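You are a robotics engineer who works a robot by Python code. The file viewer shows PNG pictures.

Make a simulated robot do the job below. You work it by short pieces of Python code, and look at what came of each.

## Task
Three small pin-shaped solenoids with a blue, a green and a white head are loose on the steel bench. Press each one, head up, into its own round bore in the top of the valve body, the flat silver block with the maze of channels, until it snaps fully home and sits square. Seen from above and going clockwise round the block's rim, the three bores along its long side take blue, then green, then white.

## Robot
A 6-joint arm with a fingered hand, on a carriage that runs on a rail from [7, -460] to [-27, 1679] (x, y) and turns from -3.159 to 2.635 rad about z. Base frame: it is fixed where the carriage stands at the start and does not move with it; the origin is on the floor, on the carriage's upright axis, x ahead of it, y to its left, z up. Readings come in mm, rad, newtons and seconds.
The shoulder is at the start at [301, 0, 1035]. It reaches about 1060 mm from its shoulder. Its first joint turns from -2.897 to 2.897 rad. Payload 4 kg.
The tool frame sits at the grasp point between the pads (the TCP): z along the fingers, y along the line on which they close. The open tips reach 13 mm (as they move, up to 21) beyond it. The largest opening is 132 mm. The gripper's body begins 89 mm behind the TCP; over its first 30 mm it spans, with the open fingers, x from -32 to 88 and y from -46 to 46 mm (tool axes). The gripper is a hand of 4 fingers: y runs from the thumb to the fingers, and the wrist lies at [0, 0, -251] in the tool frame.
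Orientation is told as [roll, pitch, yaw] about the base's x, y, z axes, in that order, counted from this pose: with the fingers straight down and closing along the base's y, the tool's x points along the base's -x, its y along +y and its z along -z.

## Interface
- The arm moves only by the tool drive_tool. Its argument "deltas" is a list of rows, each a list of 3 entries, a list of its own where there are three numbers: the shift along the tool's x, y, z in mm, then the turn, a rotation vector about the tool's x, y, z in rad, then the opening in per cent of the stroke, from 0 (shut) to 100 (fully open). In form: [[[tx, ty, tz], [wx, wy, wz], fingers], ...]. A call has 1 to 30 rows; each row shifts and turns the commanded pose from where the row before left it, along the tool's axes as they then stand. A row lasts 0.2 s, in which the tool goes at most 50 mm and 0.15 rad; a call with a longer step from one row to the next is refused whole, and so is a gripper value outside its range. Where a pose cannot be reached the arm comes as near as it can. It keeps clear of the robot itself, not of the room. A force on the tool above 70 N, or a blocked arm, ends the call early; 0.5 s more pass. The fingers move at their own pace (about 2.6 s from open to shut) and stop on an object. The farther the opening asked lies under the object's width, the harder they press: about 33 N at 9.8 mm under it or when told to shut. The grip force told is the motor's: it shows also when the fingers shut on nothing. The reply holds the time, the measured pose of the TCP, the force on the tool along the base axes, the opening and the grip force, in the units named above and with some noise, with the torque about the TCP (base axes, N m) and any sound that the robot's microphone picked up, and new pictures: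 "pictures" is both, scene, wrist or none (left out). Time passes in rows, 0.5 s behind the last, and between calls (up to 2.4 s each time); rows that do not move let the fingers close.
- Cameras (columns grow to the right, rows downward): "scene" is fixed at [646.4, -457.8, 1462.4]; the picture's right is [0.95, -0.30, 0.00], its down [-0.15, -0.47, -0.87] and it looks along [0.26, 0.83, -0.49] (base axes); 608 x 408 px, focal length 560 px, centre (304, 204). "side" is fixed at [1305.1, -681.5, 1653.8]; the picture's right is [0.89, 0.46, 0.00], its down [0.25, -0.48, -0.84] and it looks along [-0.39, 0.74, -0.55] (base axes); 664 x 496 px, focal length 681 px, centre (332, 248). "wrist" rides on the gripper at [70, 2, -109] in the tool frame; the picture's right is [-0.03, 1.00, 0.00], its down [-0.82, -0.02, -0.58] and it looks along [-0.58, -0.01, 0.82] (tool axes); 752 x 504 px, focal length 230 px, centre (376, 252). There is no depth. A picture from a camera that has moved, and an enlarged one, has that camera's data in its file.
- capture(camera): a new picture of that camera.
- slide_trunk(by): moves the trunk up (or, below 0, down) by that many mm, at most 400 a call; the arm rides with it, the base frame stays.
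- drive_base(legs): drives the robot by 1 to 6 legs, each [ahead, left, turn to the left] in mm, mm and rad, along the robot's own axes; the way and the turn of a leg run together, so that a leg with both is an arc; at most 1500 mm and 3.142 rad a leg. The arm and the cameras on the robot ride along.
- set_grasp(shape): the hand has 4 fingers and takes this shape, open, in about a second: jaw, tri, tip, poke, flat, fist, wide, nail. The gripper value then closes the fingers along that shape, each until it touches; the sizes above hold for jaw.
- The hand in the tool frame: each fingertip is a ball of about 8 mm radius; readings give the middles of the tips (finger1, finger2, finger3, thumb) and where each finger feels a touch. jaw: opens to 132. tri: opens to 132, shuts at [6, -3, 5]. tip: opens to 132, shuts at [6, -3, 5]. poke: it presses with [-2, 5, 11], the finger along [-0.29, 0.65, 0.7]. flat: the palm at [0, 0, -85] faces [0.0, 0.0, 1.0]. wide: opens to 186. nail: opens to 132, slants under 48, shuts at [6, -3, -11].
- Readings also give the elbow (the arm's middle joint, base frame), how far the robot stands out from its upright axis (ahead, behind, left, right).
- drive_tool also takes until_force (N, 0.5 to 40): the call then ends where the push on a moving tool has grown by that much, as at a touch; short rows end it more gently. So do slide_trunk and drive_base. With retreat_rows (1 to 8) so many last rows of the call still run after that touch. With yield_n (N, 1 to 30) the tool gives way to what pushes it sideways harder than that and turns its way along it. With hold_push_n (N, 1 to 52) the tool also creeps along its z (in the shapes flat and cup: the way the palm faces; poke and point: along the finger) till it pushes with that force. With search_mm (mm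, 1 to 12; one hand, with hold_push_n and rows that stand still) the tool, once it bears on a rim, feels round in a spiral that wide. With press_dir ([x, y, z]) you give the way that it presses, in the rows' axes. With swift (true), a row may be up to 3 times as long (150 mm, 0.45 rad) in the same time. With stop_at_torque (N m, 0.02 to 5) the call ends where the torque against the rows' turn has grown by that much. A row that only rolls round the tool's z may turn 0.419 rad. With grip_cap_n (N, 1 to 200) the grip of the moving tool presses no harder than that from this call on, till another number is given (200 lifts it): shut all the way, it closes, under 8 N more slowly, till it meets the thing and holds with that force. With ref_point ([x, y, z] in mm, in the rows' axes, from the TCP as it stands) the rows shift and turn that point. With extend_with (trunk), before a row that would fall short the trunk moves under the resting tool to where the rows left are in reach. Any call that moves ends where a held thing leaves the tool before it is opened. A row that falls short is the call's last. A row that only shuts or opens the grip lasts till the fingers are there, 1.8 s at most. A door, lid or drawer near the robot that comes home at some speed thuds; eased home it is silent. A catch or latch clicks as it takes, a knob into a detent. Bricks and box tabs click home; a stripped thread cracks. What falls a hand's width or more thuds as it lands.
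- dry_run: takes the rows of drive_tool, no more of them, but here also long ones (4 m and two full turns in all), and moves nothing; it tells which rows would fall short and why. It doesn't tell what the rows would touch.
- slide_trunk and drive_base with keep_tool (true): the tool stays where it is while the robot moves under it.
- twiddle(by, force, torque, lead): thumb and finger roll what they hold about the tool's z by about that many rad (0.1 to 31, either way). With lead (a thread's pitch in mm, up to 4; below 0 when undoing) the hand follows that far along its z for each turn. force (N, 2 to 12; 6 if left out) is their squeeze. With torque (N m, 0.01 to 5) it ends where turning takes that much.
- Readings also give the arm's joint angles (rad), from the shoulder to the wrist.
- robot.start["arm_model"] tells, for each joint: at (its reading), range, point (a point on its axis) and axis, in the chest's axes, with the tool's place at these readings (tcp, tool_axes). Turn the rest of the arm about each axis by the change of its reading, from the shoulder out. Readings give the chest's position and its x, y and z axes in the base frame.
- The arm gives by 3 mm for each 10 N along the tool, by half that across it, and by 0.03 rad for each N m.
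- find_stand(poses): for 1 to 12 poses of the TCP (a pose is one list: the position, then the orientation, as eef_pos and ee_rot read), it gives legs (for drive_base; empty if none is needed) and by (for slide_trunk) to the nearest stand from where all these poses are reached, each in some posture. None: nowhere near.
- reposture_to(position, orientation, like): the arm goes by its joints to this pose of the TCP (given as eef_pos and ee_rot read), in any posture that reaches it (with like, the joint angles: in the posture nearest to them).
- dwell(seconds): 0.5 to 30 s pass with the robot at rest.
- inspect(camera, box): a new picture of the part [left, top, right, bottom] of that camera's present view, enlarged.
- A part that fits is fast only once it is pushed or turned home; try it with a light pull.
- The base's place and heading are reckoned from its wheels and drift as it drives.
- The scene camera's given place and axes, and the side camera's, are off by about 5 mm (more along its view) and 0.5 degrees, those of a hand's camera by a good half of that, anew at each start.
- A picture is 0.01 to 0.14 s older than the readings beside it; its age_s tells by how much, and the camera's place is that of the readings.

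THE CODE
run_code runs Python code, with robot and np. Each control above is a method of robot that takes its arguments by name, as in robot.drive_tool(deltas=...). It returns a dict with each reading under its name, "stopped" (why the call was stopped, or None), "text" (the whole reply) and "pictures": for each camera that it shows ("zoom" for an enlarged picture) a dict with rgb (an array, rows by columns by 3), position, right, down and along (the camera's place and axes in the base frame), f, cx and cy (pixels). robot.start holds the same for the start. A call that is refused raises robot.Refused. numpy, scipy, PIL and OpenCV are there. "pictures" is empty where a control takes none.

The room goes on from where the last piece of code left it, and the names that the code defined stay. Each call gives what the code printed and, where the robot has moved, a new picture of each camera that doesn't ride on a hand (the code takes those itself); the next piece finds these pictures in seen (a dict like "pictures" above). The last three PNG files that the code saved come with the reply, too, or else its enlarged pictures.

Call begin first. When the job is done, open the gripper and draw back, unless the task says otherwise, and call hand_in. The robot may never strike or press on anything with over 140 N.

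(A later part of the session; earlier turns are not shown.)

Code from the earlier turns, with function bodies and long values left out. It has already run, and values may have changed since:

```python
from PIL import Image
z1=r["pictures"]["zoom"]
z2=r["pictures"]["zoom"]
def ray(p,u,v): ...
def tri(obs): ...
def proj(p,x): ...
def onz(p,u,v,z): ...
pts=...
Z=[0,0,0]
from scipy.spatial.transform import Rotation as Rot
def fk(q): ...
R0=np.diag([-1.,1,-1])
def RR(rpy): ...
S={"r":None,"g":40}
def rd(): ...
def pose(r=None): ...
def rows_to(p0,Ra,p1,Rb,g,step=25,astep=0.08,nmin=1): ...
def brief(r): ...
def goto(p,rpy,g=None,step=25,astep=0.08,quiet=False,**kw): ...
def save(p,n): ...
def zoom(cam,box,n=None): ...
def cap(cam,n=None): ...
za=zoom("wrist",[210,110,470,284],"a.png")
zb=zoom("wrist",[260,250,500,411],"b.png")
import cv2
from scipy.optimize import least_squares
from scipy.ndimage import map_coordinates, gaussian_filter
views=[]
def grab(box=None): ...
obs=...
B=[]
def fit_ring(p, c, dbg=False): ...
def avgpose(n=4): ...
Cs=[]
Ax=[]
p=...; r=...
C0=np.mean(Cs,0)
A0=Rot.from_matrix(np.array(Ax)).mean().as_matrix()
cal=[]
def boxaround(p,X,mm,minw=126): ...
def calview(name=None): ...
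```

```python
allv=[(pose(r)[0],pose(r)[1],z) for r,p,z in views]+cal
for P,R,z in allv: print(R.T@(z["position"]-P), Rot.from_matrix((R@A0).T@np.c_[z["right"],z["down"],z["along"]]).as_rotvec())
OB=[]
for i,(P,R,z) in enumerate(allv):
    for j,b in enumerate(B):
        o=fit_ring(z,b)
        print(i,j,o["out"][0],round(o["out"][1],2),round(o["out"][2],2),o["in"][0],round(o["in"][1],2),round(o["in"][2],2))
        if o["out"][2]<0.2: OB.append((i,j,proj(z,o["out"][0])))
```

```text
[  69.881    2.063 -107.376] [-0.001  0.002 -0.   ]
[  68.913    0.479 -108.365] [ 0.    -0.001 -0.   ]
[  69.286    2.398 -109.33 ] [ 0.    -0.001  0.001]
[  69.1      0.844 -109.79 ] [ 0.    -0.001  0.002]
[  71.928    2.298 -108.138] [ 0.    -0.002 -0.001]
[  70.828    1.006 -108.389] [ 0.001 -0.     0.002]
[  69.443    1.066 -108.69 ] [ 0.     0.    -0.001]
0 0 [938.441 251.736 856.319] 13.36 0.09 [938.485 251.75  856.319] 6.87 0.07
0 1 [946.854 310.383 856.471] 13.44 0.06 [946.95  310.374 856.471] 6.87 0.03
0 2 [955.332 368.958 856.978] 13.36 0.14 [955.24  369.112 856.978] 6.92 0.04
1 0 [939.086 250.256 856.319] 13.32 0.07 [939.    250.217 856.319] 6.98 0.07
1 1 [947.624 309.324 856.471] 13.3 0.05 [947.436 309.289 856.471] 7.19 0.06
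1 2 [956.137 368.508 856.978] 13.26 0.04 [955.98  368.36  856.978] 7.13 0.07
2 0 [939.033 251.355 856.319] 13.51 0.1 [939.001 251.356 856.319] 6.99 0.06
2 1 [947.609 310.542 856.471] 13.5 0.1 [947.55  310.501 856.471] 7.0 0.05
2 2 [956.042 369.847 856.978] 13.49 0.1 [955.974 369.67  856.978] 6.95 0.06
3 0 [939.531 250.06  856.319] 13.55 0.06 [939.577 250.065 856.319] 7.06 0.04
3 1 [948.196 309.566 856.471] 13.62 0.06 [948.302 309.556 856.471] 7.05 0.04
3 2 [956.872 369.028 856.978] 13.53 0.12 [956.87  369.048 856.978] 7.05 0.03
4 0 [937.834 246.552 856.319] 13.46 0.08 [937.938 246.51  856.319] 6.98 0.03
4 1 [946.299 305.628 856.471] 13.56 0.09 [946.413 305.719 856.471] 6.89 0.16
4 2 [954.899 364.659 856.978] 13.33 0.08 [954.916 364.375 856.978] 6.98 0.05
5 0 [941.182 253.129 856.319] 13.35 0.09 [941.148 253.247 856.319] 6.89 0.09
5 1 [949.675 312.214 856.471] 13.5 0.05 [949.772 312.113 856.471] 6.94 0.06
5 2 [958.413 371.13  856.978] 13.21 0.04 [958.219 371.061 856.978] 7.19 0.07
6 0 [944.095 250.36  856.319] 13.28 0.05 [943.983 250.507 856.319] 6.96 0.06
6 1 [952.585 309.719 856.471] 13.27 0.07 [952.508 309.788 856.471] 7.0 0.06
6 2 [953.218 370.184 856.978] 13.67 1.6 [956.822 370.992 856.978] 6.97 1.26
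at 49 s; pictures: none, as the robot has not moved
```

```python
def calview(name=None):
    r=rd();P,R=pose(r);p=cap("wrist");z=zoom("wrist",boxaround(p,B,24),name)
    cal.append((P,R,z))
goto([950,310,935],[0,0,0],100)
goto([950,310,925],[0,-0.25,0],100);calview("a.png")
goto([975,290,920],[0,-0.25,0],100);calview()
goto([975,310,935],[0.3,-0.1,0],100);calview("b.png")
goto([975,310,935],[-0.3,-0.1,0],100);calview("c.png")
goto([960,310,935],[0,0.25,0],100);calview()
goto([960,310,935],[0,-0.25,0],100);calview()
allv=[(pose(r)[0],pose(r)[1],z) for r,p,z in views]+cal
OB=[]
for i,(P,R,z) in enumerate(allv):
    for j,b in enumerate(B):
        o=fit_ring(z,b)
        if o["out"][2]>0.2: o=fit_ring(z,o["out"][0])
        if o["out"][2]<0.2 and abs(o["out"][1]-13.4)<0.5: OB.append((i,j,proj(z,o["out"][0])))
print(len(OB))
def corr(p,q):
    A=np.c_[p["right"],p["down"],p["along"]];A2=A@Rot.from_rotvec(q[3:6]).as_matrix()
    return dict(p,position=p["position"]+A@q[:3],right=A2[:,0],down=A2[:,1],along=A2[:,2])
def frompose(P,R,z):
    A=R@A0;return dict(z,position=P+R@C0,right=A[:,0],down=A[:,1],along=A[:,2])
for mode in ["eef","cam"]:
    def res(q):
        Bs=np.c_[q[6:12].reshape(3,2),np.full(3,q[12])];out=[]
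        for i,j,uv in OB:
            P,R,z=allv[i]
            if mode=="eef": z=frompose(P,R,z)
            z=corr(z,q);d=(Bs[j]-z["position"])@z["along"]
            out+=list((proj(z,Bs[j])-uv)*d/z["f"])
        return np.r_[out,q[:3]/3*0.5,q[3:6]/0.006*0.5]
    f=least_squares(res,np.r_[np.zeros(6),np.array(B)[:,:2].ravel(),856.5])
    print(mode,f.x,np.sqrt(np.mean(f.fun[:-6]**2)))
Q=f.x
print(f.fun.round(1))
```

```text
t 54.5 pos [949.7, 309.6, 935.6] rot [0.005, -0.001, 0.001] F [-0.4, -0.4, -0.6] T [-0.05, -0.01, -0.01] w 132.0 ff 0.1 stop None
t 55.6 pos [950.4, 311.0, 926.5] rot [0.001, -0.251, 0.0] F [-0.4, 0.9, 0.4] T [-0.03, 0.0, 0.0] w 132.0 ff 0.1 stop None
t 56.9 pos [973.2, 289.6, 918.7] rot [0.003, -0.249, -0.002] F [0.6, 0.6, 0.6] T [0.01, -0.02, -0.01] w 132.0 ff 0.0 stop None
t 58.9 pos [974.9, 310.6, 934.9] rot [0.293, -0.101, 0.004] F [-0.8, 0.3, -0.9] T [0.02, -0.02, -0.01] w 132.0 ff 0.1 stop None
t 62.0 pos [976.1, 309.5, 936.3] rot [-0.297, -0.1, -0.005] F [0.8, -0.2, 0.6] T [0.01, 0.0, -0.02] w 132.0 ff 0.0 stop None
t 64.1 pos [960.4, 310.5, 933.9] rot [0.003, 0.248, 0.005] F [-0.9, -0.5, -1.2] T [-0.03, 0.05, 0.0] w 132.0 ff 0.1 stop None
t 66.4 pos [957.9, 309.3, 935.4] rot [-0.009, -0.247, 0.002] F [-0.3, -0.1, 0.1] T [-0.02, -0.01, 0.02] w 132.0 ff 0.2 stop None
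38
eef [ -0.715   0.03    2.864  -0.006  -0.004  -0.006 941.963 249.407 950.219
 308.165 958.567 366.91  855.625] 0.5237902684716533
cam [ -1.112   1.6     1.943  -0.002  -0.006   0.005 941.129 248.525 950.139
 307.824 959.339 367.297 855.356] 0.5172176197461542
[-0.8  0.5 -0.4  0.5  0.2  0.6 -0.1 -0.5  0.1 -0.4  0.2 -0.2 -0.5 -0.5
 -0.5 -0.6 -0.5 -0.5  0.5 -0.9  0.3 -1.   0.3 -1.1  0.   1.  -0.   0.9
 -0.1  0.8  0.1  0.9  0.1  1.   0.2  0.7  0.3 -0.5  0.4 -0.5  0.2 -0.1
  0.4 -0.1  0.5 -0.  -0.4 -0.1 -0.6 -0.2 -0.8 -0.2  0.4 -0.9  0.4 -0.8
  0.1 -0.7  0.2 -0.2  0.1 -0.2  0.1 -0.  -0.6  0.4 -0.4  0.5 -0.   0.4
  0.4  0.9  0.1  0.7 -0.1  0.6 -0.2  0.3  0.3 -0.2 -0.5  0.4]
at 67 s; pictures: scene, side, a.png, b.png, c.png
```

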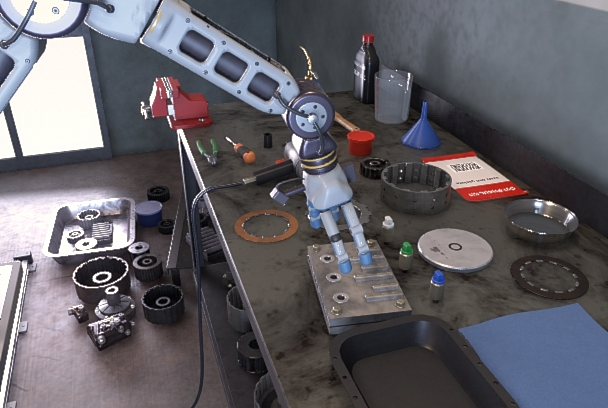

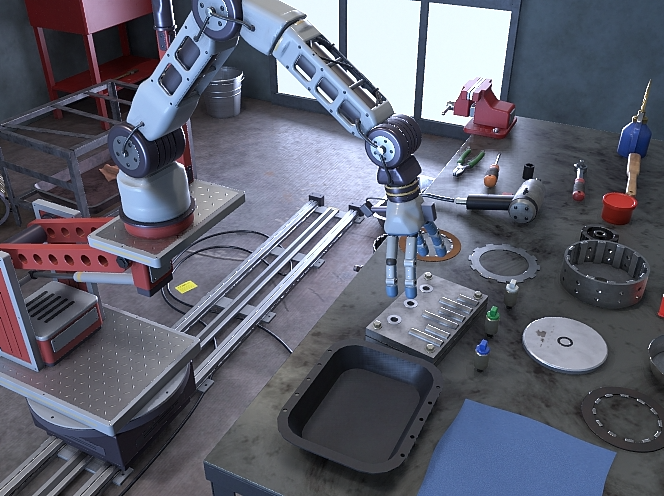

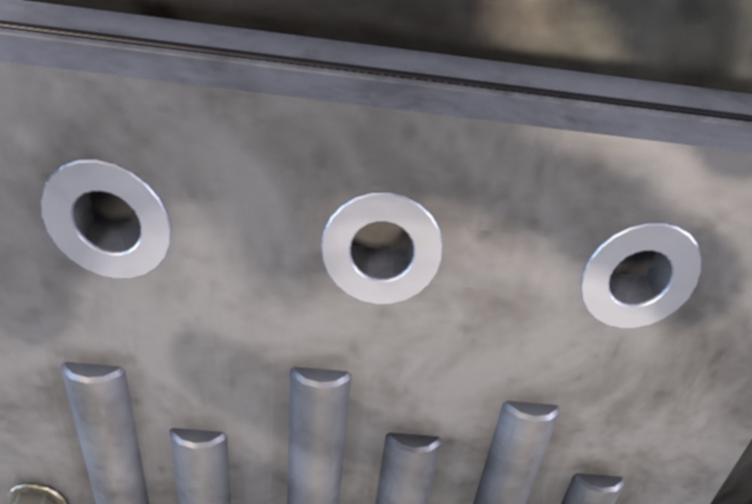

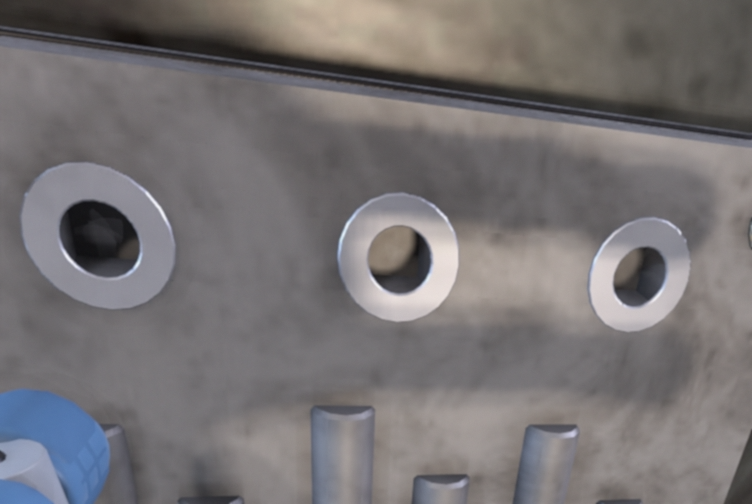

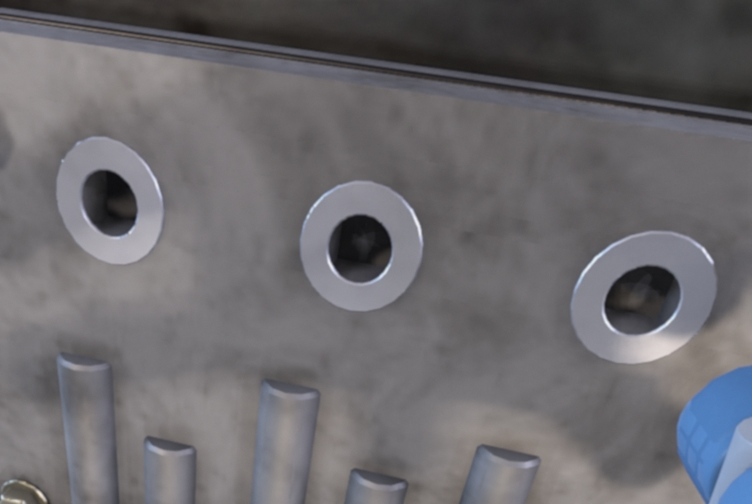

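```python
def fuse(P,R,z):
    A1=R@A0;A2=np.c_[z["right"],z["down"],z["along"]]
    A=Rot.from_matrix(np.array([A1,A2])).mean().as_matrix()
    return dict(z,position=(P+R@C0+z["position"])/2,right=A[:,0],down=A[:,1],along=A[:,2])
def res(q):
    Bs=np.c_[q[6:12].reshape(3,2),np.full(3,q[12])];out=[]
    for i,j,uv in OB:
        z=corr(fuse(*allv[i]),q);d=(Bs[j]-z["position"])@z["along"]
        out+=list((proj(z,Bs[j])-uv)*d/z["f"])
    return np.r_[out,q[:3]/3*0.4,q[3:6]/0.006*0.4]
f=least_squares(res,Q);Q=f.x;print(Q,np.sqrt(np.mean(f.fun[:-6]**2)))
B=[np.r_[Q[6+2*j:8+2*j],Q[12]] for j in range(3)]
def wz(box=None,name=None,X=None,mm=30):
    P,R=pose()
    if X is not None:
        p=corr(fuse(P,R,cap("wrist")),Q);box=boxaround(p,X,mm)
    z=cap("wrist",name) if box is None else zoom("wrist",box,name)
    return corr(fuse(P,R,z),Q)
SG=[np.array([1105,230,855.]),np.array([1097,330,855.]),np.array([1105,428,855.])]
goto([1050,330,935],[0,-0.25,0],100);rd()
s1=wz(X=SG,mm=40,name="a.png")
goto([1110,330,935],[0,-0.3,0],100);r=rd();print(r["joint angles"],r["chest position"])
s2=wz(X=SG,mm=40,name="b.png")
s2g=wz(X=SG[1:2],mm=40,name="c.png")
```

```text
[ -0.708   0.636   2.405  -0.005  -0.006  -0.001 941.534 248.966 950.173
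 307.998 958.948 367.079 855.466] 0.3051890010410453
t 68.1 pos [1050.5, 331.2, 932.3] rot [0.001, -0.247, -0.001] F [-0.6, 0.6, 0.2] T [-0.04, 0.03, 0.0] w 132.0 ff 0.0 stop None
t 69.6 pos [1110.6, 329.5, 937.8] rot [0.001, -0.296, -0.002] F [-0.3, -0.1, -0.4] T [0.0, 0.0, -0.01] w 132.0 ff 0.1 stop None
[0.042, 0.956, 0.0, 0.906, 0.016, 0.981, -1.613] [295.0, 356.9, 1034.8]
at 70 s; pictures: scene, side, a.png, b.png, c.png
```

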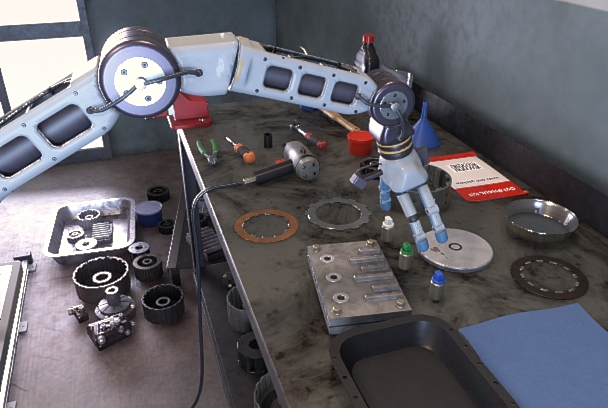

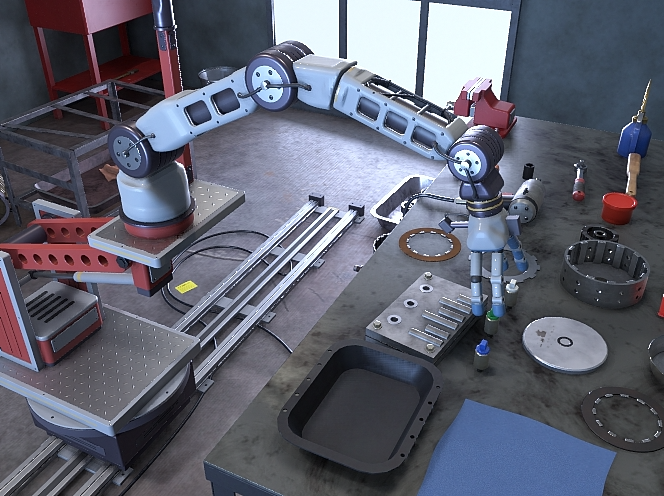

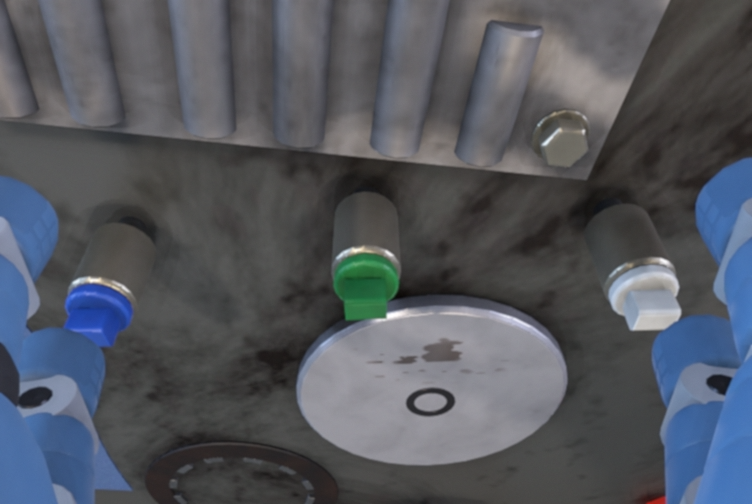

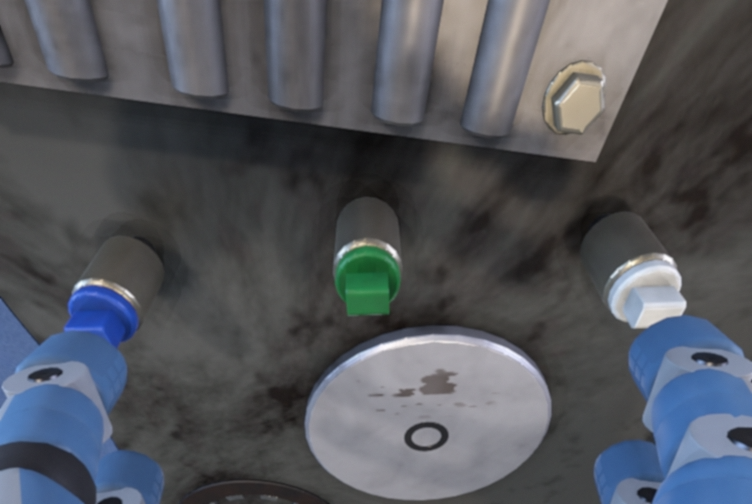

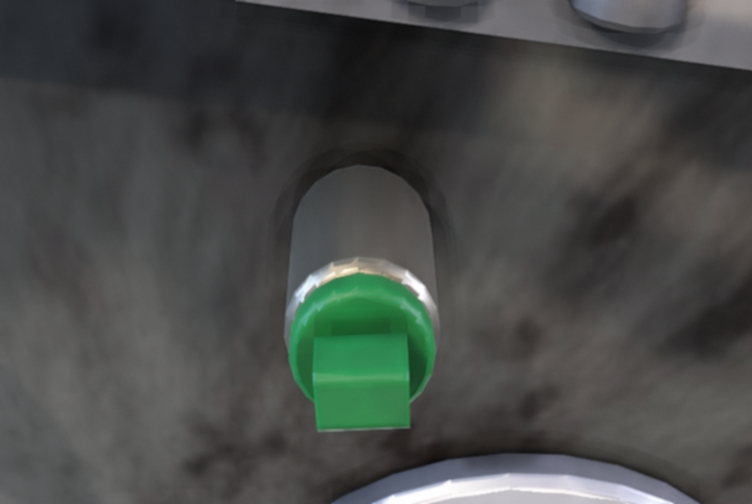

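```python
zbc=corr(zb,Q)
G,res_=tri([(s2g,362,402),(s1,365,310),(zbc,355,335),(s2,368,304)]);print(G,res_)
print([onz(s2g,u,v,G[2]) for u,v in [(314,376),(408,374),(410,428),(317,430)]])
W,res_=tri([(s1,655,319),(zbc,669,346),(s2,660,315)]);print(W,res_, onz(s1,655,319,G[2]))
print(onz(s1,87,337,G[2]))
goto([1080,235,935],[0,-0.25,0],100);rd()
s3=wz(X=[np.array([1112,230,865.])],mm=40,name="a.png")
sc_b=zoom("scene",[405,262,470,310],"b.png")
sd_b=zoom("side",[450,330,516,380],"c.png")
```

```text
[1105.607  326.698  882.25 ] [0.5, 1.1, 0.6, 0.7]
[array([1101.064,  320.325,  882.25 ]), array([1101.208,  334.102,  882.25 ]), array([1110.433,  334.396,  882.25 ]), array([1110.3  ,  320.112,  882.25 ])]
[1111.485  425.35   884.199] [1.1, 0.9, 1.2] [1112.089  426.258  882.25 ]
[1115.179  226.185  882.25 ]
t 71.3 pos [1079.2, 234.9, 936.0] rot [0.0, -0.255, -0.001] F [-0.1, -0.2, -0.4] T [-0.01, -0.01, 0.0] w 132.0 ff 0.0 stop None
at 72 s; pictures: scene, side, a.png, b.png, c.png
```

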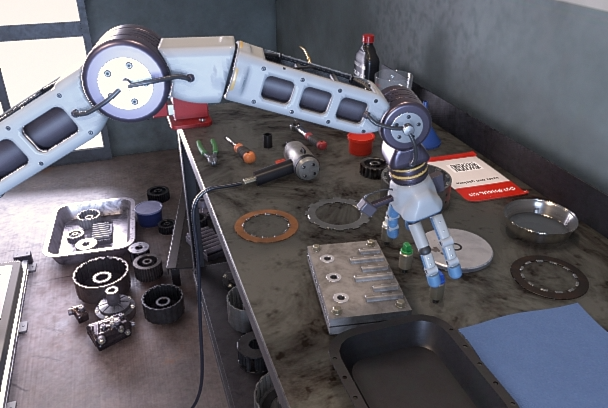

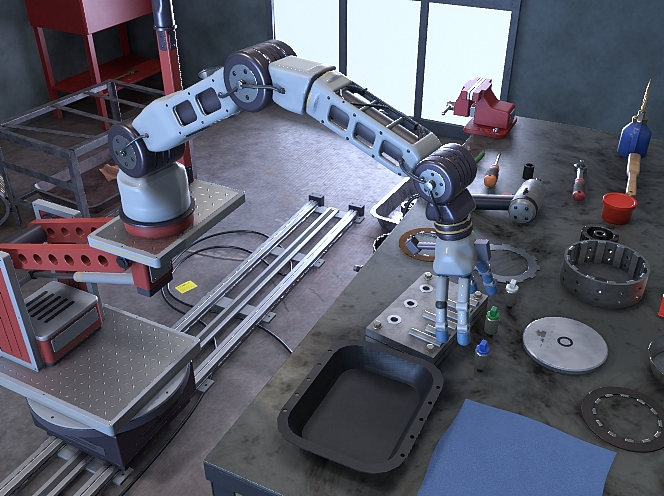

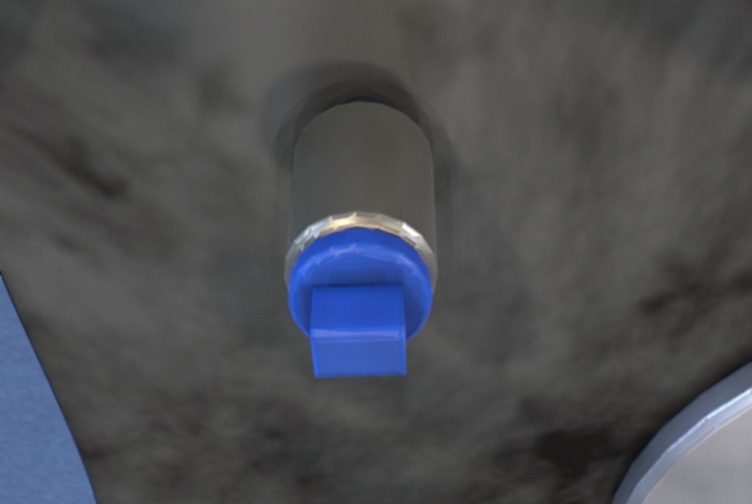

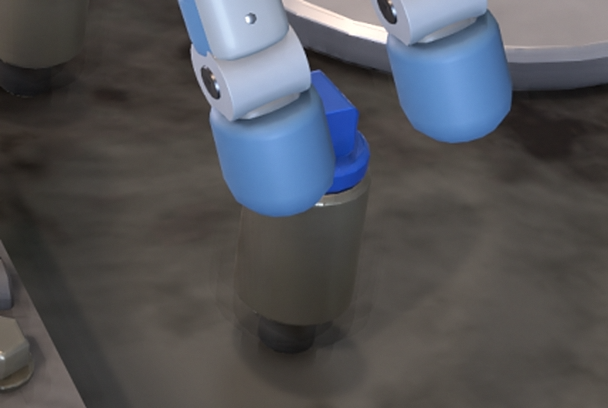

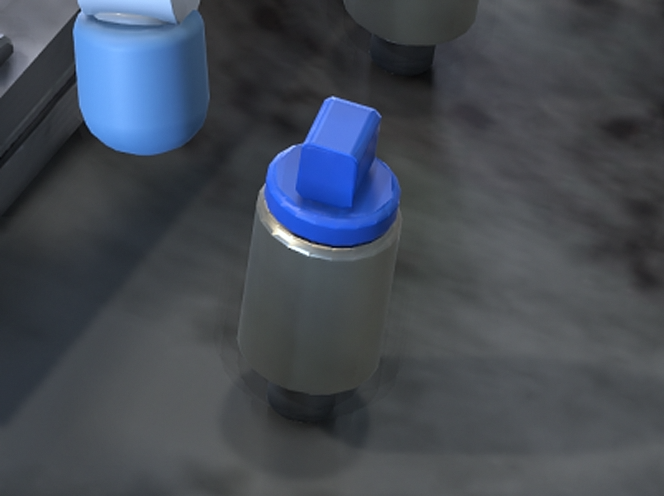

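```python
BL,res_=tri([(s3,360,357),(s1,87,337)]);print(BL,res_,onz(s3,360,357,882.5))
BL=onz(s3,360,357,882.7);G=onz(s2g,362,402,882.7);W=onz(s1,655,319,882.7)
print(BL,G,W)
X3=[B[0],B[1],B[2],BL,G,W]
ks=["bore_near","bore_mid","bore_far","b","g","w"]
QF={}
for cam,z,k in [("scene",z1,0),("side",z2,1)]:
    def res(q): return np.r_[np.concatenate([proj(corr(z,q),X)-pts[kk][k] for X,kk in zip(X3,ks)]),q[:3]/15,q[3:]/0.015]
    f=least_squares(res,np.zeros(6));QF[cam]=f.x;print(cam,f.x,f.fun[:12].round(1))
for k,(a,b) in pts.items():
    print(k,*tri([(corr(z1,QF["scene"]),*a),(corr(z2,QF["side"]),*b)]))
def draw(p,top,axis,prof,name=None,im=None,sc=1):
    if im is None: im=np.ascontiguousarray(p["rgb"]).copy()
    axis=np.array(axis,float);axis/=np.linalg.norm(axis)
    e1=np.cross(axis,[0,1,0]);e1/=np.linalg.norm(e1);e2=np.cross(axis,e1)
    for d,r in prof:
        for a in np.linspace(0,2*np.pi,40,endpoint=False):
            u,v=proj(p,np.array(top)-axis*d+r*(np.cos(a)*e1+np.sin(a)*e2))
            cv2.circle(im,(int(u),int(v)),1,(255,255,0),-1)
    if name: Image.fromarray(im).save(name)
    return im
PROF=[(0,0.3),(12,11),(19,12),(50,12),(64,6)]
draw(corr(sd_b,QF["side"]),BL,[0,0,1],PROF,"a.png")
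draw(corr(sc_b,QF["scene"]),BL,[0,0,1],PROF,"b.png")
draw(s3,BL,[0,0,1],PROF,"c.png");
```

```text
[1115.102  227.095  883.92 ] [1.2, 1.2] [1118.081  227.221  882.5  ]
[1117.895  227.233  882.7  ] [1105.342  327.211  882.7  ] [1111.588  425.95   882.7  ]
scene [ 14.786 -14.543 -10.684  -0.004  -0.004   0.013] [-0.6 -0.1 -0.  -0.1  0.7 -0.5  0.6  0.3  0.9 -0.5 -1.5  0.8]
side [25.372 19.305  5.122  0.02  -0.024  0.015] [-0.7 -0.7 -0.3 -0.1  1.7 -0.1  0.7  1.2  1.  -0.5 -2.3  0.1]
bore_far [958.248 366.569 855.524] [0.1, 0.1]
bore_mid [950.273 308.318 855.143] [0.0, 0.0]
bore_near [941.962 249.063 855.147] [0.1, 0.1]
w [1112.745  426.136  882.994] [0.1, 0.1]
g [1104.861  327.48   882.145] [0.1, 0.1]
b [1117.498  227.398  883.016] [0.1, 0.1]
wb [1111.201  422.554  819.66 ] [0.7, 0.7]
gb [1104.216  324.089  819.339] [0.7, 0.7]
bb [1116.06   224.953  818.864] [0.1, 0.1]
c1 [935.978 420.137 854.525] [0.1, 0.1]
c2 [1073.519  399.016  852.817] [0.6, 0.6]
c3 [1044.603  183.457  852.899] [0.1, 0.1]
c4 [904.961 205.653 852.656] [0.1, 0.1]
at 72 s; pictures: a.png, b.png, c.png
```

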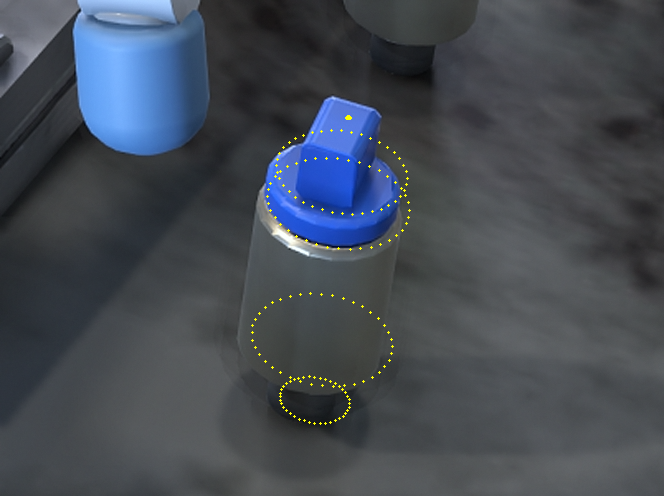

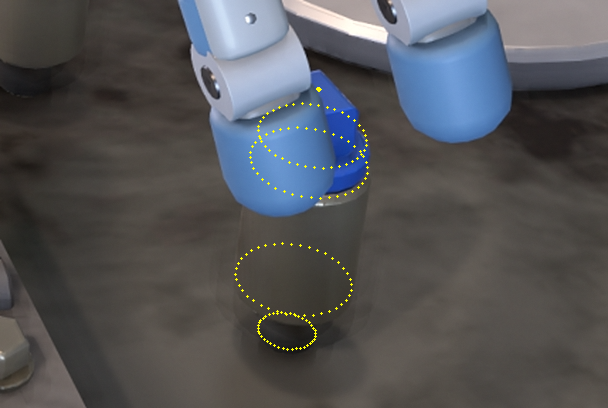

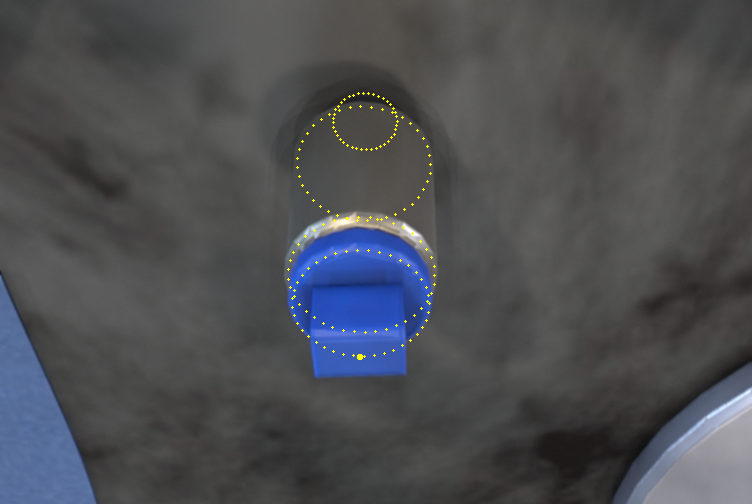

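```python
Cn=np.mean([R.T@(z["position"]-P) for P,R,z in allv],0)
An=Rot.from_matrix(np.array([R.T@np.c_[z["right"],z["down"],z["along"]] for P,R,z in allv])).mean().as_matrix()
print(Cn,C0)
def est():
    # fused tool pose, from the reading and the wrist camera's place
    r=rd();P,R=pose(r);p=cap("wrist")
    R2=np.c_[p["right"],p["down"],p["along"]]@An.T
    Rm=Rot.from_matrix(np.array([R,R2])).mean().as_matrix()
    P2=p["position"]-Rm@Cn
    S["est"]=((P+P2)/2,Rm);return S["est"]
def rpy_of(R): return Rot.from_matrix(R@R0).as_euler("xyz")
def go(p,rpy,g=None,step=25,astep=0.08,nmin=1,**kw):
    if g is not None:S["g"]=g
    p0,Ra=est()
    Rb=RR(rpy) if np.shape(rpy)==(3,) else rpy
    rows=rows_to(p0,Ra,np.array(p,float),Rb,S["g"],step,astep,nmin)
    while rows:
        r=robot.drive_tool(deltas=rows[:30],**kw);rows=rows[30:];S["r"]=r
        if r["stopped"]:break
    brief(r);return r
def shift(d,g=None,step=10,nmin=1,**kw):
    if g is not None:S["g"]=g
    P,R=pose();d=np.array(d,float);n=int(max(nmin,np.ceil(np.linalg.norm(d)/step)))
    r=robot.drive_tool(deltas=[[(R.T@d/n).tolist(),Z,S["g"]]]*n,**kw);S["r"]=r;brief(r);return r
PIT=-0.22;RG=RR([0,PIT,0])
def tcp_for(c,R=RG): return np.array(c,float)-R@np.array([0,0,4.5])
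def dry(p,R):
    p0,Ra=pose();print(robot.dry_run(deltas=rows_to(p0,Ra,np.array(p,float),R,40,50,0.15))["text"])
dry(tcp_for([1117,227,855]),RG);dry(tcp_for([1117,227,905]),RG)
go(tcp_for([1117,227,905]),[0,PIT,0],45)
P,R=est();print(P,rpy_of(R),S["r"]["joint angles"],S["r"]["fingertips"])
PROF=[(0,0.3),(12,11.3),(19.5,12.5),(51,12.5),(64,6.5)]
s4=wz(X=[np.array([1117,227,890.])],mm=45)
im=draw(s4,BL,[0,0,1],PROF)
for t in S["r"]["fingertips"]:
    X=P+R@np.array(t);u,v=proj(s4,X);d=(X-s4["position"])@s4["along"]
    cv2.circle(im,(int(u),int(v)),int(8*s4["f"]/d),(255,0,0),1)
Image.fromarray(im).save("a.png")
s4b=wz(X=[np.array([1117,227,865.])],mm=22,name="b.png")
```

```text
[  70.106    1.422 -108.775] [  69.36     1.647 -108.357]
every row is in reach
fingertips at the last pose, as now bent (base frame): [[1101.0, 301.0, 849.0], [1136.0, 301.0, 856.0], [1136.0, 153.0, 855.0], [1101.0, 153.0, 848.0]]
every row is in reach
fingertips at the last pose, as now bent (base frame): [[1101.0, 301.0, 899.0], [1136.0, 301.0, 906.0], [1136.0, 153.0, 905.0], [1101.0, 153.0, 898.0]]
t 73.2 pos [1116.4, 226.6, 906.5] rot [0.006, -0.218, -0.001] F [0.3, -0.1, 0.8] T [0.0, -0.01, -0.01] w 100.3 ff 0.1 stop None
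[1116.056  226.879  906.949] [ 0.006 -0.221 -0.001] [0.173, 1.124, 0.0, 0.628, 0.044, 1.173, -1.751] [[18.4, 39.9, 5.0], [-17.3, 39.0, 5.2], [-18.4, -38.7, 5.3], [18.0, -43.1, 5.4]]
at 74 s; pictures: scene, side, a.png, b.png
```

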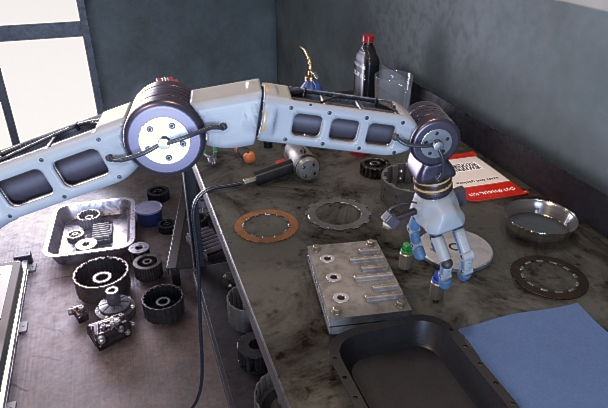

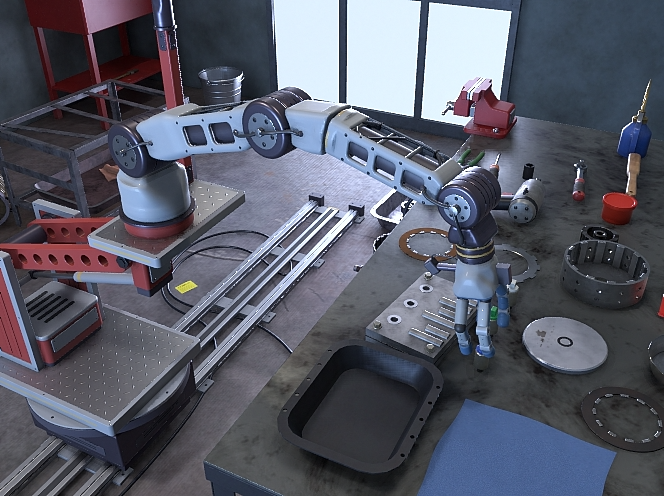

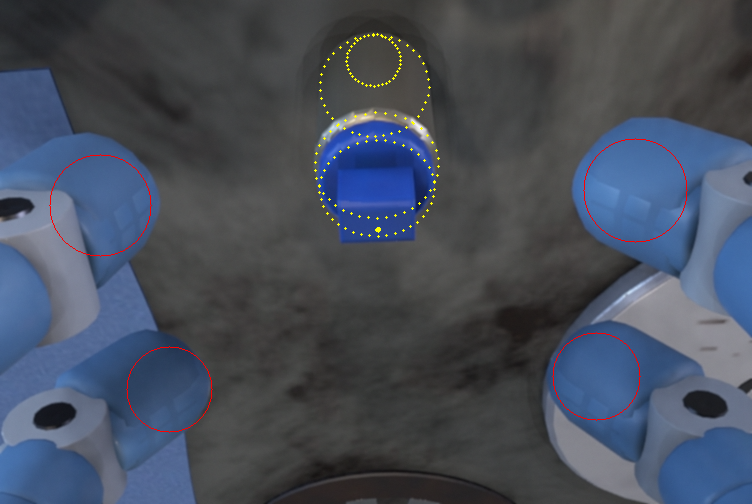

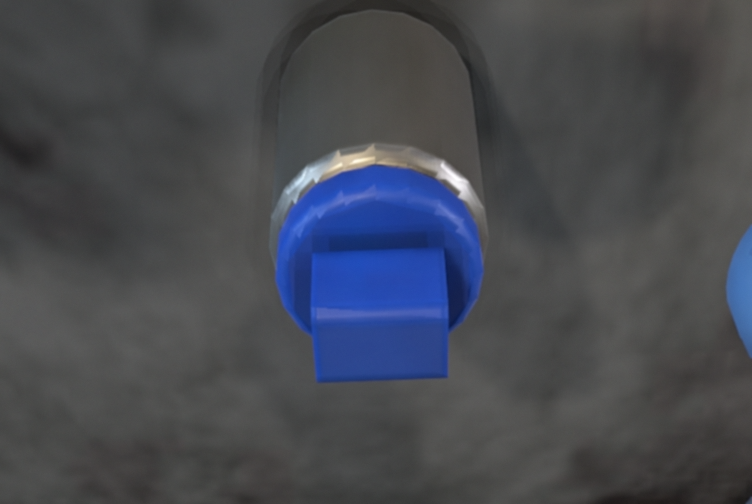

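```python
print(tri([(s3,360,357),(s4b,381,349),(s1,87,337)]), onz(s4b,381,349,882.7))
r=go(tcp_for([1116.7,227,855]),[0,PIT,0],45,step=8,until_force=4)
P,R=est();print(P,rpy_of(R),S["r"]["fingertips"], "centre",P+R@np.array([0,0,4.5]))
BL=np.array([1116.7,227,882.7])
s5=wz(X=[np.array([1117,227,855.])],mm=45)
im=draw(s5,BL,[0,0,1],PROF)
def tipsdraw(im,p,P,R):
  for t in S["r"]["fingertips"]:
    X=P+R@np.array(t);u,v=proj(p,X);d=(X-p["position"])@p["along"]
    cv2.circle(im,(int(u),int(v)),int(8*p["f"]/d),(255,0,0),1)
tipsdraw(im,s5,P,R)
Image.fromarray(im).save("a.png")
sd=corr(zoom("side",[440,315,526,380],"b.png"),QF["side"])
sc=corr(zoom("scene",[395,255,480,312],"c.png"),QF["scene"])
```

```text
(array([1115.387,  227.036,  883.816]), [1.1, 0.3, 1.4]) [1116.59   227.055  882.7  ]
t 76.8 pos [1116.8, 225.0, 858.9] rot [-0.003, -0.216, 0.0] F [-0.4, 0.3, 0.5] T [0.03, -0.01, 0.03] w 58.8 ff 0.0 stop None
[1116.822  225.027  859.519] [-0.004 -0.217  0.001] [[17.9, 36.7, 5.8], [-17.9, 37.0, 5.2], [-17.3, -37.1, 5.1], [17.7, -37.2, 4.8]] centre [1117.789  225.011  855.124]
at 77 s; pictures: scene, side, a.png, b.png, c.png
```

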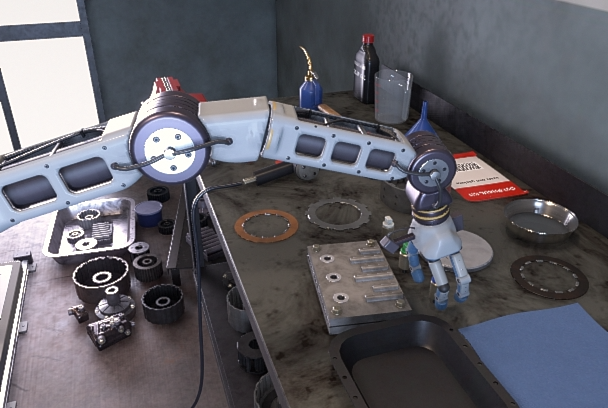

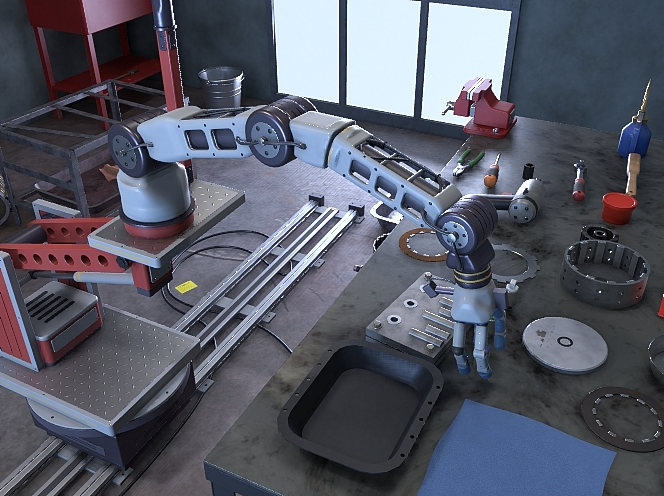

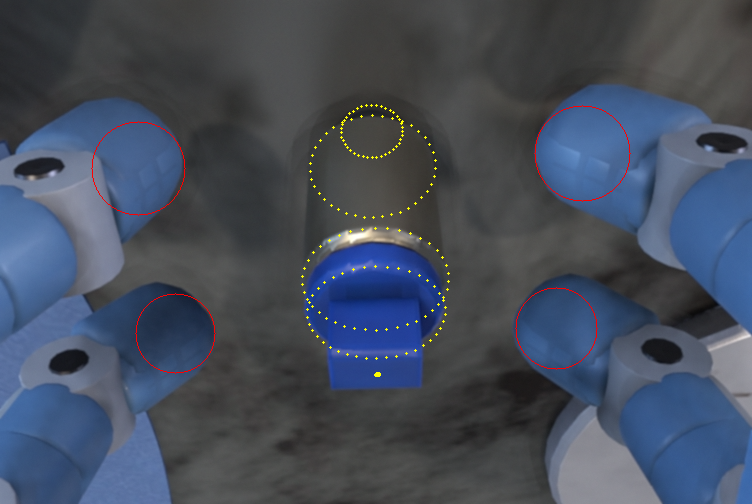

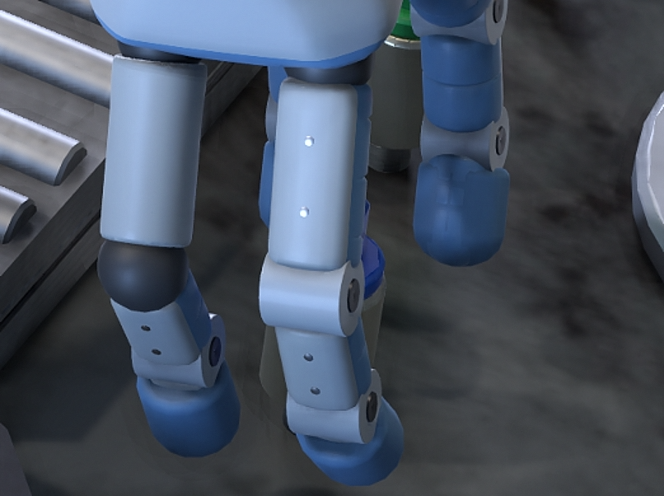

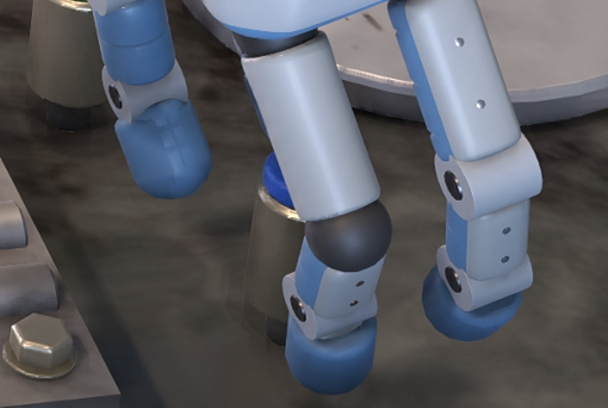

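```python
shift([-1.2,1.9,0],nmin=2)
r=robot.drive_tool(deltas=[[Z,Z,20]]);r=robot.dwell(seconds=1)
P,R=est();print(P,rpy_of(R),S["r"]["fingertips"],S["r"]["grip_width"], "centre",P+R@np.array([0,0,4.5]))
s5=wz(X=[np.array([1117,227,855.])],mm=30)
save(s5,"b.png")
im=draw(s5,BL,[0,0,1],PROF);tipsdraw(im,s5,P,R)
Image.fromarray(im).save("a.png")
```

```text
t 77.9 pos [1114.8, 227.9, 860.6] rot [-0.003, -0.217, 0.0] F [1.1, -0.7, 0.4] T [-0.02, -0.02, 0.03] w 58.8 ff 0.1 stop None
[1114.943  227.903  859.841] [-0.004 -0.217  0.   ] [[18.3, 21.4, 5.4], [-18.2, 21.3, 5.4], [-18.3, -20.8, 5.1], [17.8, -21.1, 5.3]] 27.0 centre [1115.912  227.887  855.446]
at 81 s; pictures: scene, side, b.png, a.png
```

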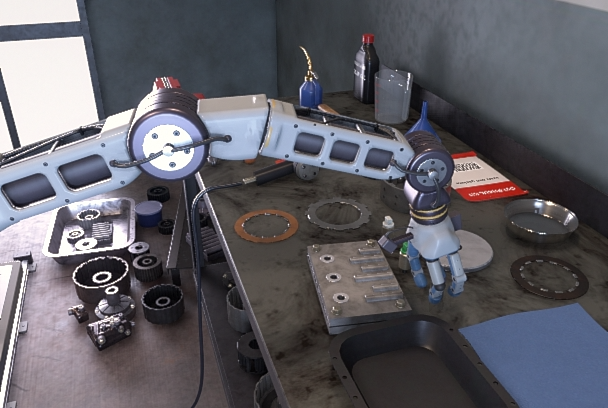

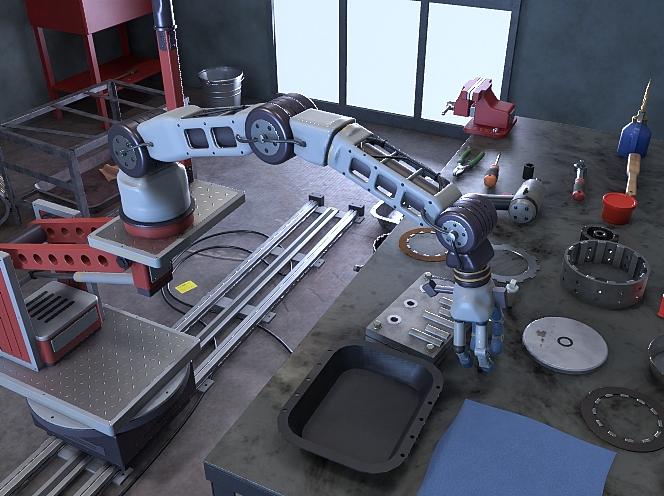

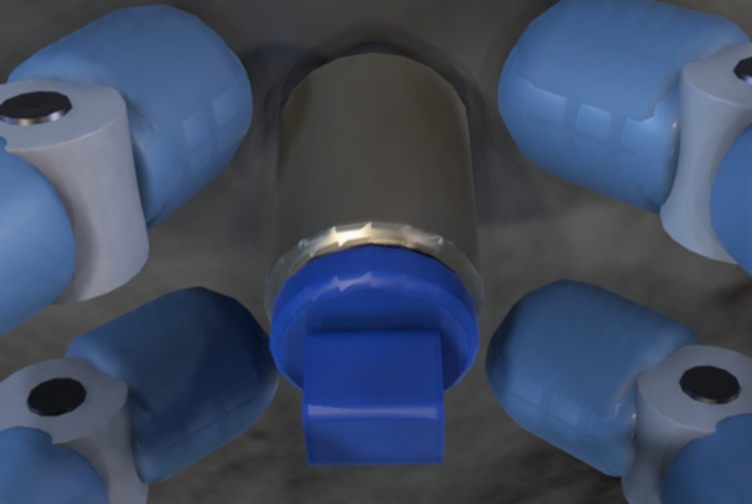

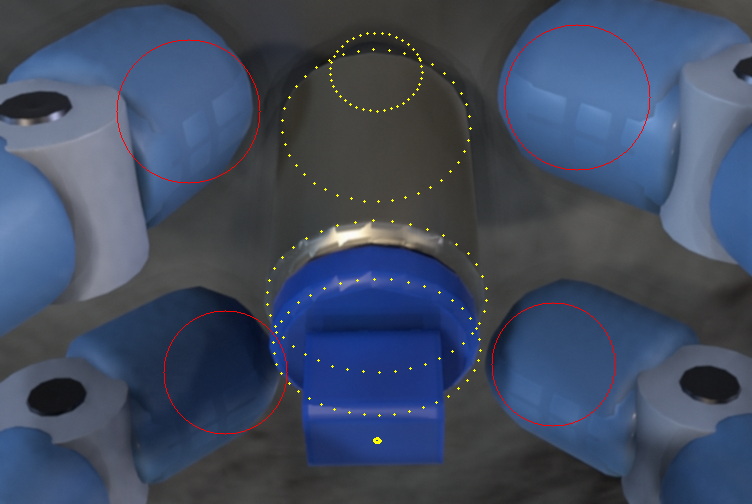

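```python
S["g"]=20
shift([0.6,0,0])
r=robot.drive_tool(deltas=[[Z,Z,0]],grip_cap_n=7);print(r["text"])
P,R=est();print(S["r"]["text"])
S["g"]=0
s6=wz(X=[np.array([1117,227,855.])],mm=30)
save(s6,"b.png")
im=draw(s6,BL,[0,0,1],PROF);tipsdraw(im,s6,P,R)
Image.fromarray(im).save("a.png")
```

```text
t 81.4 pos [1114.8, 227.8, 860.3] rot [-0.003, -0.217, 0.0] F [0.5, 0.1, 0.4] T [0.0, -0.02, 0.0] w 27.0 ff 0.2 stop None
t: 82.9
eef_pos: [1114.7, 227.8, 860.5]
ee_rot: [-0.003, -0.216, 0.0]
ft_force: [0.7, -0.1, 0.2]
mean force: [-0.09, -0.03, 0.12]
ft_torque: [0.01, 0.0, -0.03]
grip_width: 0.0
finger_force: 7.5
shape: jaw
fingertips: [[18.0, 7.0, 6.1], [-17.8, 6.4, 5.7], [-18.9, -7.7, 6.3], [19.4, -5.5, 5.8]]
joint angles: [0.169, 1.152, 0.0, 0.698, 0.035, 1.077, -1.749]
elbow: [691.1, 290.1, 1168.3]
joints allow a turn about the tool's z of: [4.712, -1.222]
trunk travel left (down, up): [-350.0, 278.0]
robot x, y, heading: [-4.2, 356.8, 0.007]
stands out: [1149.0, 300.0, 1556.0, 1047.0]
chest position: [295.0, 356.9, 1034.8]
chest axes: [[1.0, 0.0044, 0.0], [-0.0044, 1.0, 0.0], [0.0, 0.0, 1.0]]
t: 83.4
eef_pos: [1114.7, 227.8, 860.2]
ee_rot: [-0.003, -0.216, 0.0]
ft_force: [-1.3, 0.1, 0.3]
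mean force: [-0.06, 0.07, 0.51]
ft_torque: [-0.01, -0.02, -0.03]
grip_width: 0.0
finger_force: 7.1
shape: jaw
fingertips: [[18.3, 6.3, 6.7], [-17.8, 6.5, 4.9], [-17.5, -5.2, 4.9], [19.0, -4.5, 4.6]]
joint angles: [0.169, 1.152, 0.0, 0.698, 0.035, 1.077, -1.749]
elbow: [695.6, 291.5, 1168.0]
trunk travel left (down, up): [-350.0, 278.0]
robot x, y, heading: [-4.2, 356.8, 0.007]
stands out: [1149.0, 300.0, 1556.0, 1047.0]
chest position: [295.0, 356.9, 1034.8]
chest axes: [[1.0, 0.0044, 0.0], [-0.0044, 1.0, 0.0], [0.0, 0.0, 1.0]]
at 83 s; pictures: scene, side, b.png, a.png
```

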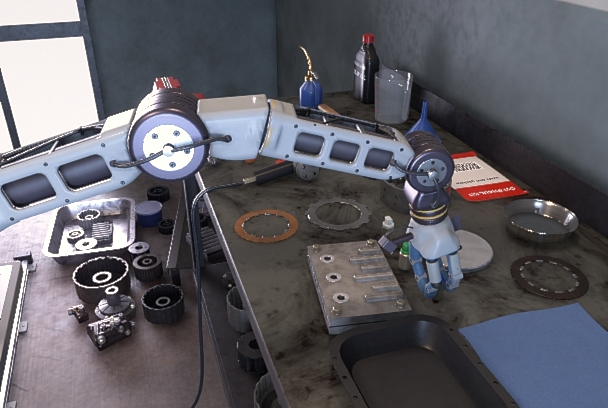

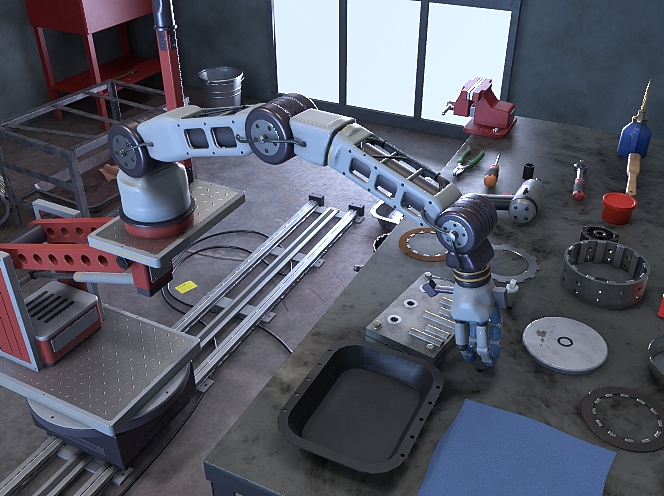

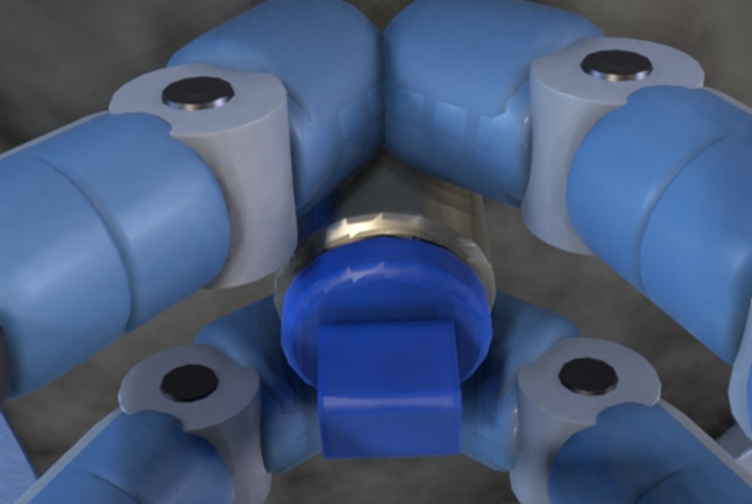

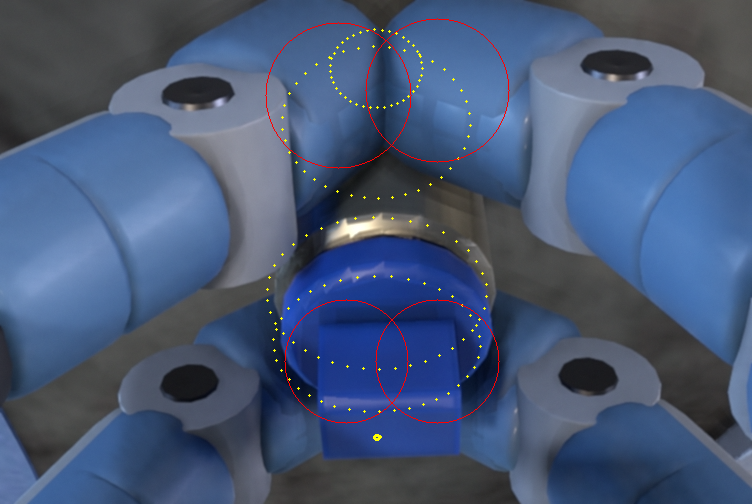

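```python
print(S["r"].keys())
sd=corr(zoom("side",[450,330,516,380],"b.png"),QF["side"])
sc=corr(zoom("scene",[405,262,470,310],"c.png"),QF["scene"])
draw(sd,BL,[0,0,1],PROF,"b.png");draw(sc,BL,[0,0,1],PROF,"c.png");
```

```text
dict_keys(['stopped', 'text', 't', 'eef_pos', 'ee_rot', 'ft_force', 'mean force', 'ft_torque', 'grip_width', 'finger_force', 'shape', 'fingertips', 'joint angles', 'elbow', 'trunk travel left (down, up)', 'robot x, y, heading', 'stands out', 'chest position', 'chest axes', 'pictures'])
at 83 s; pictures: b.png, c.png
```

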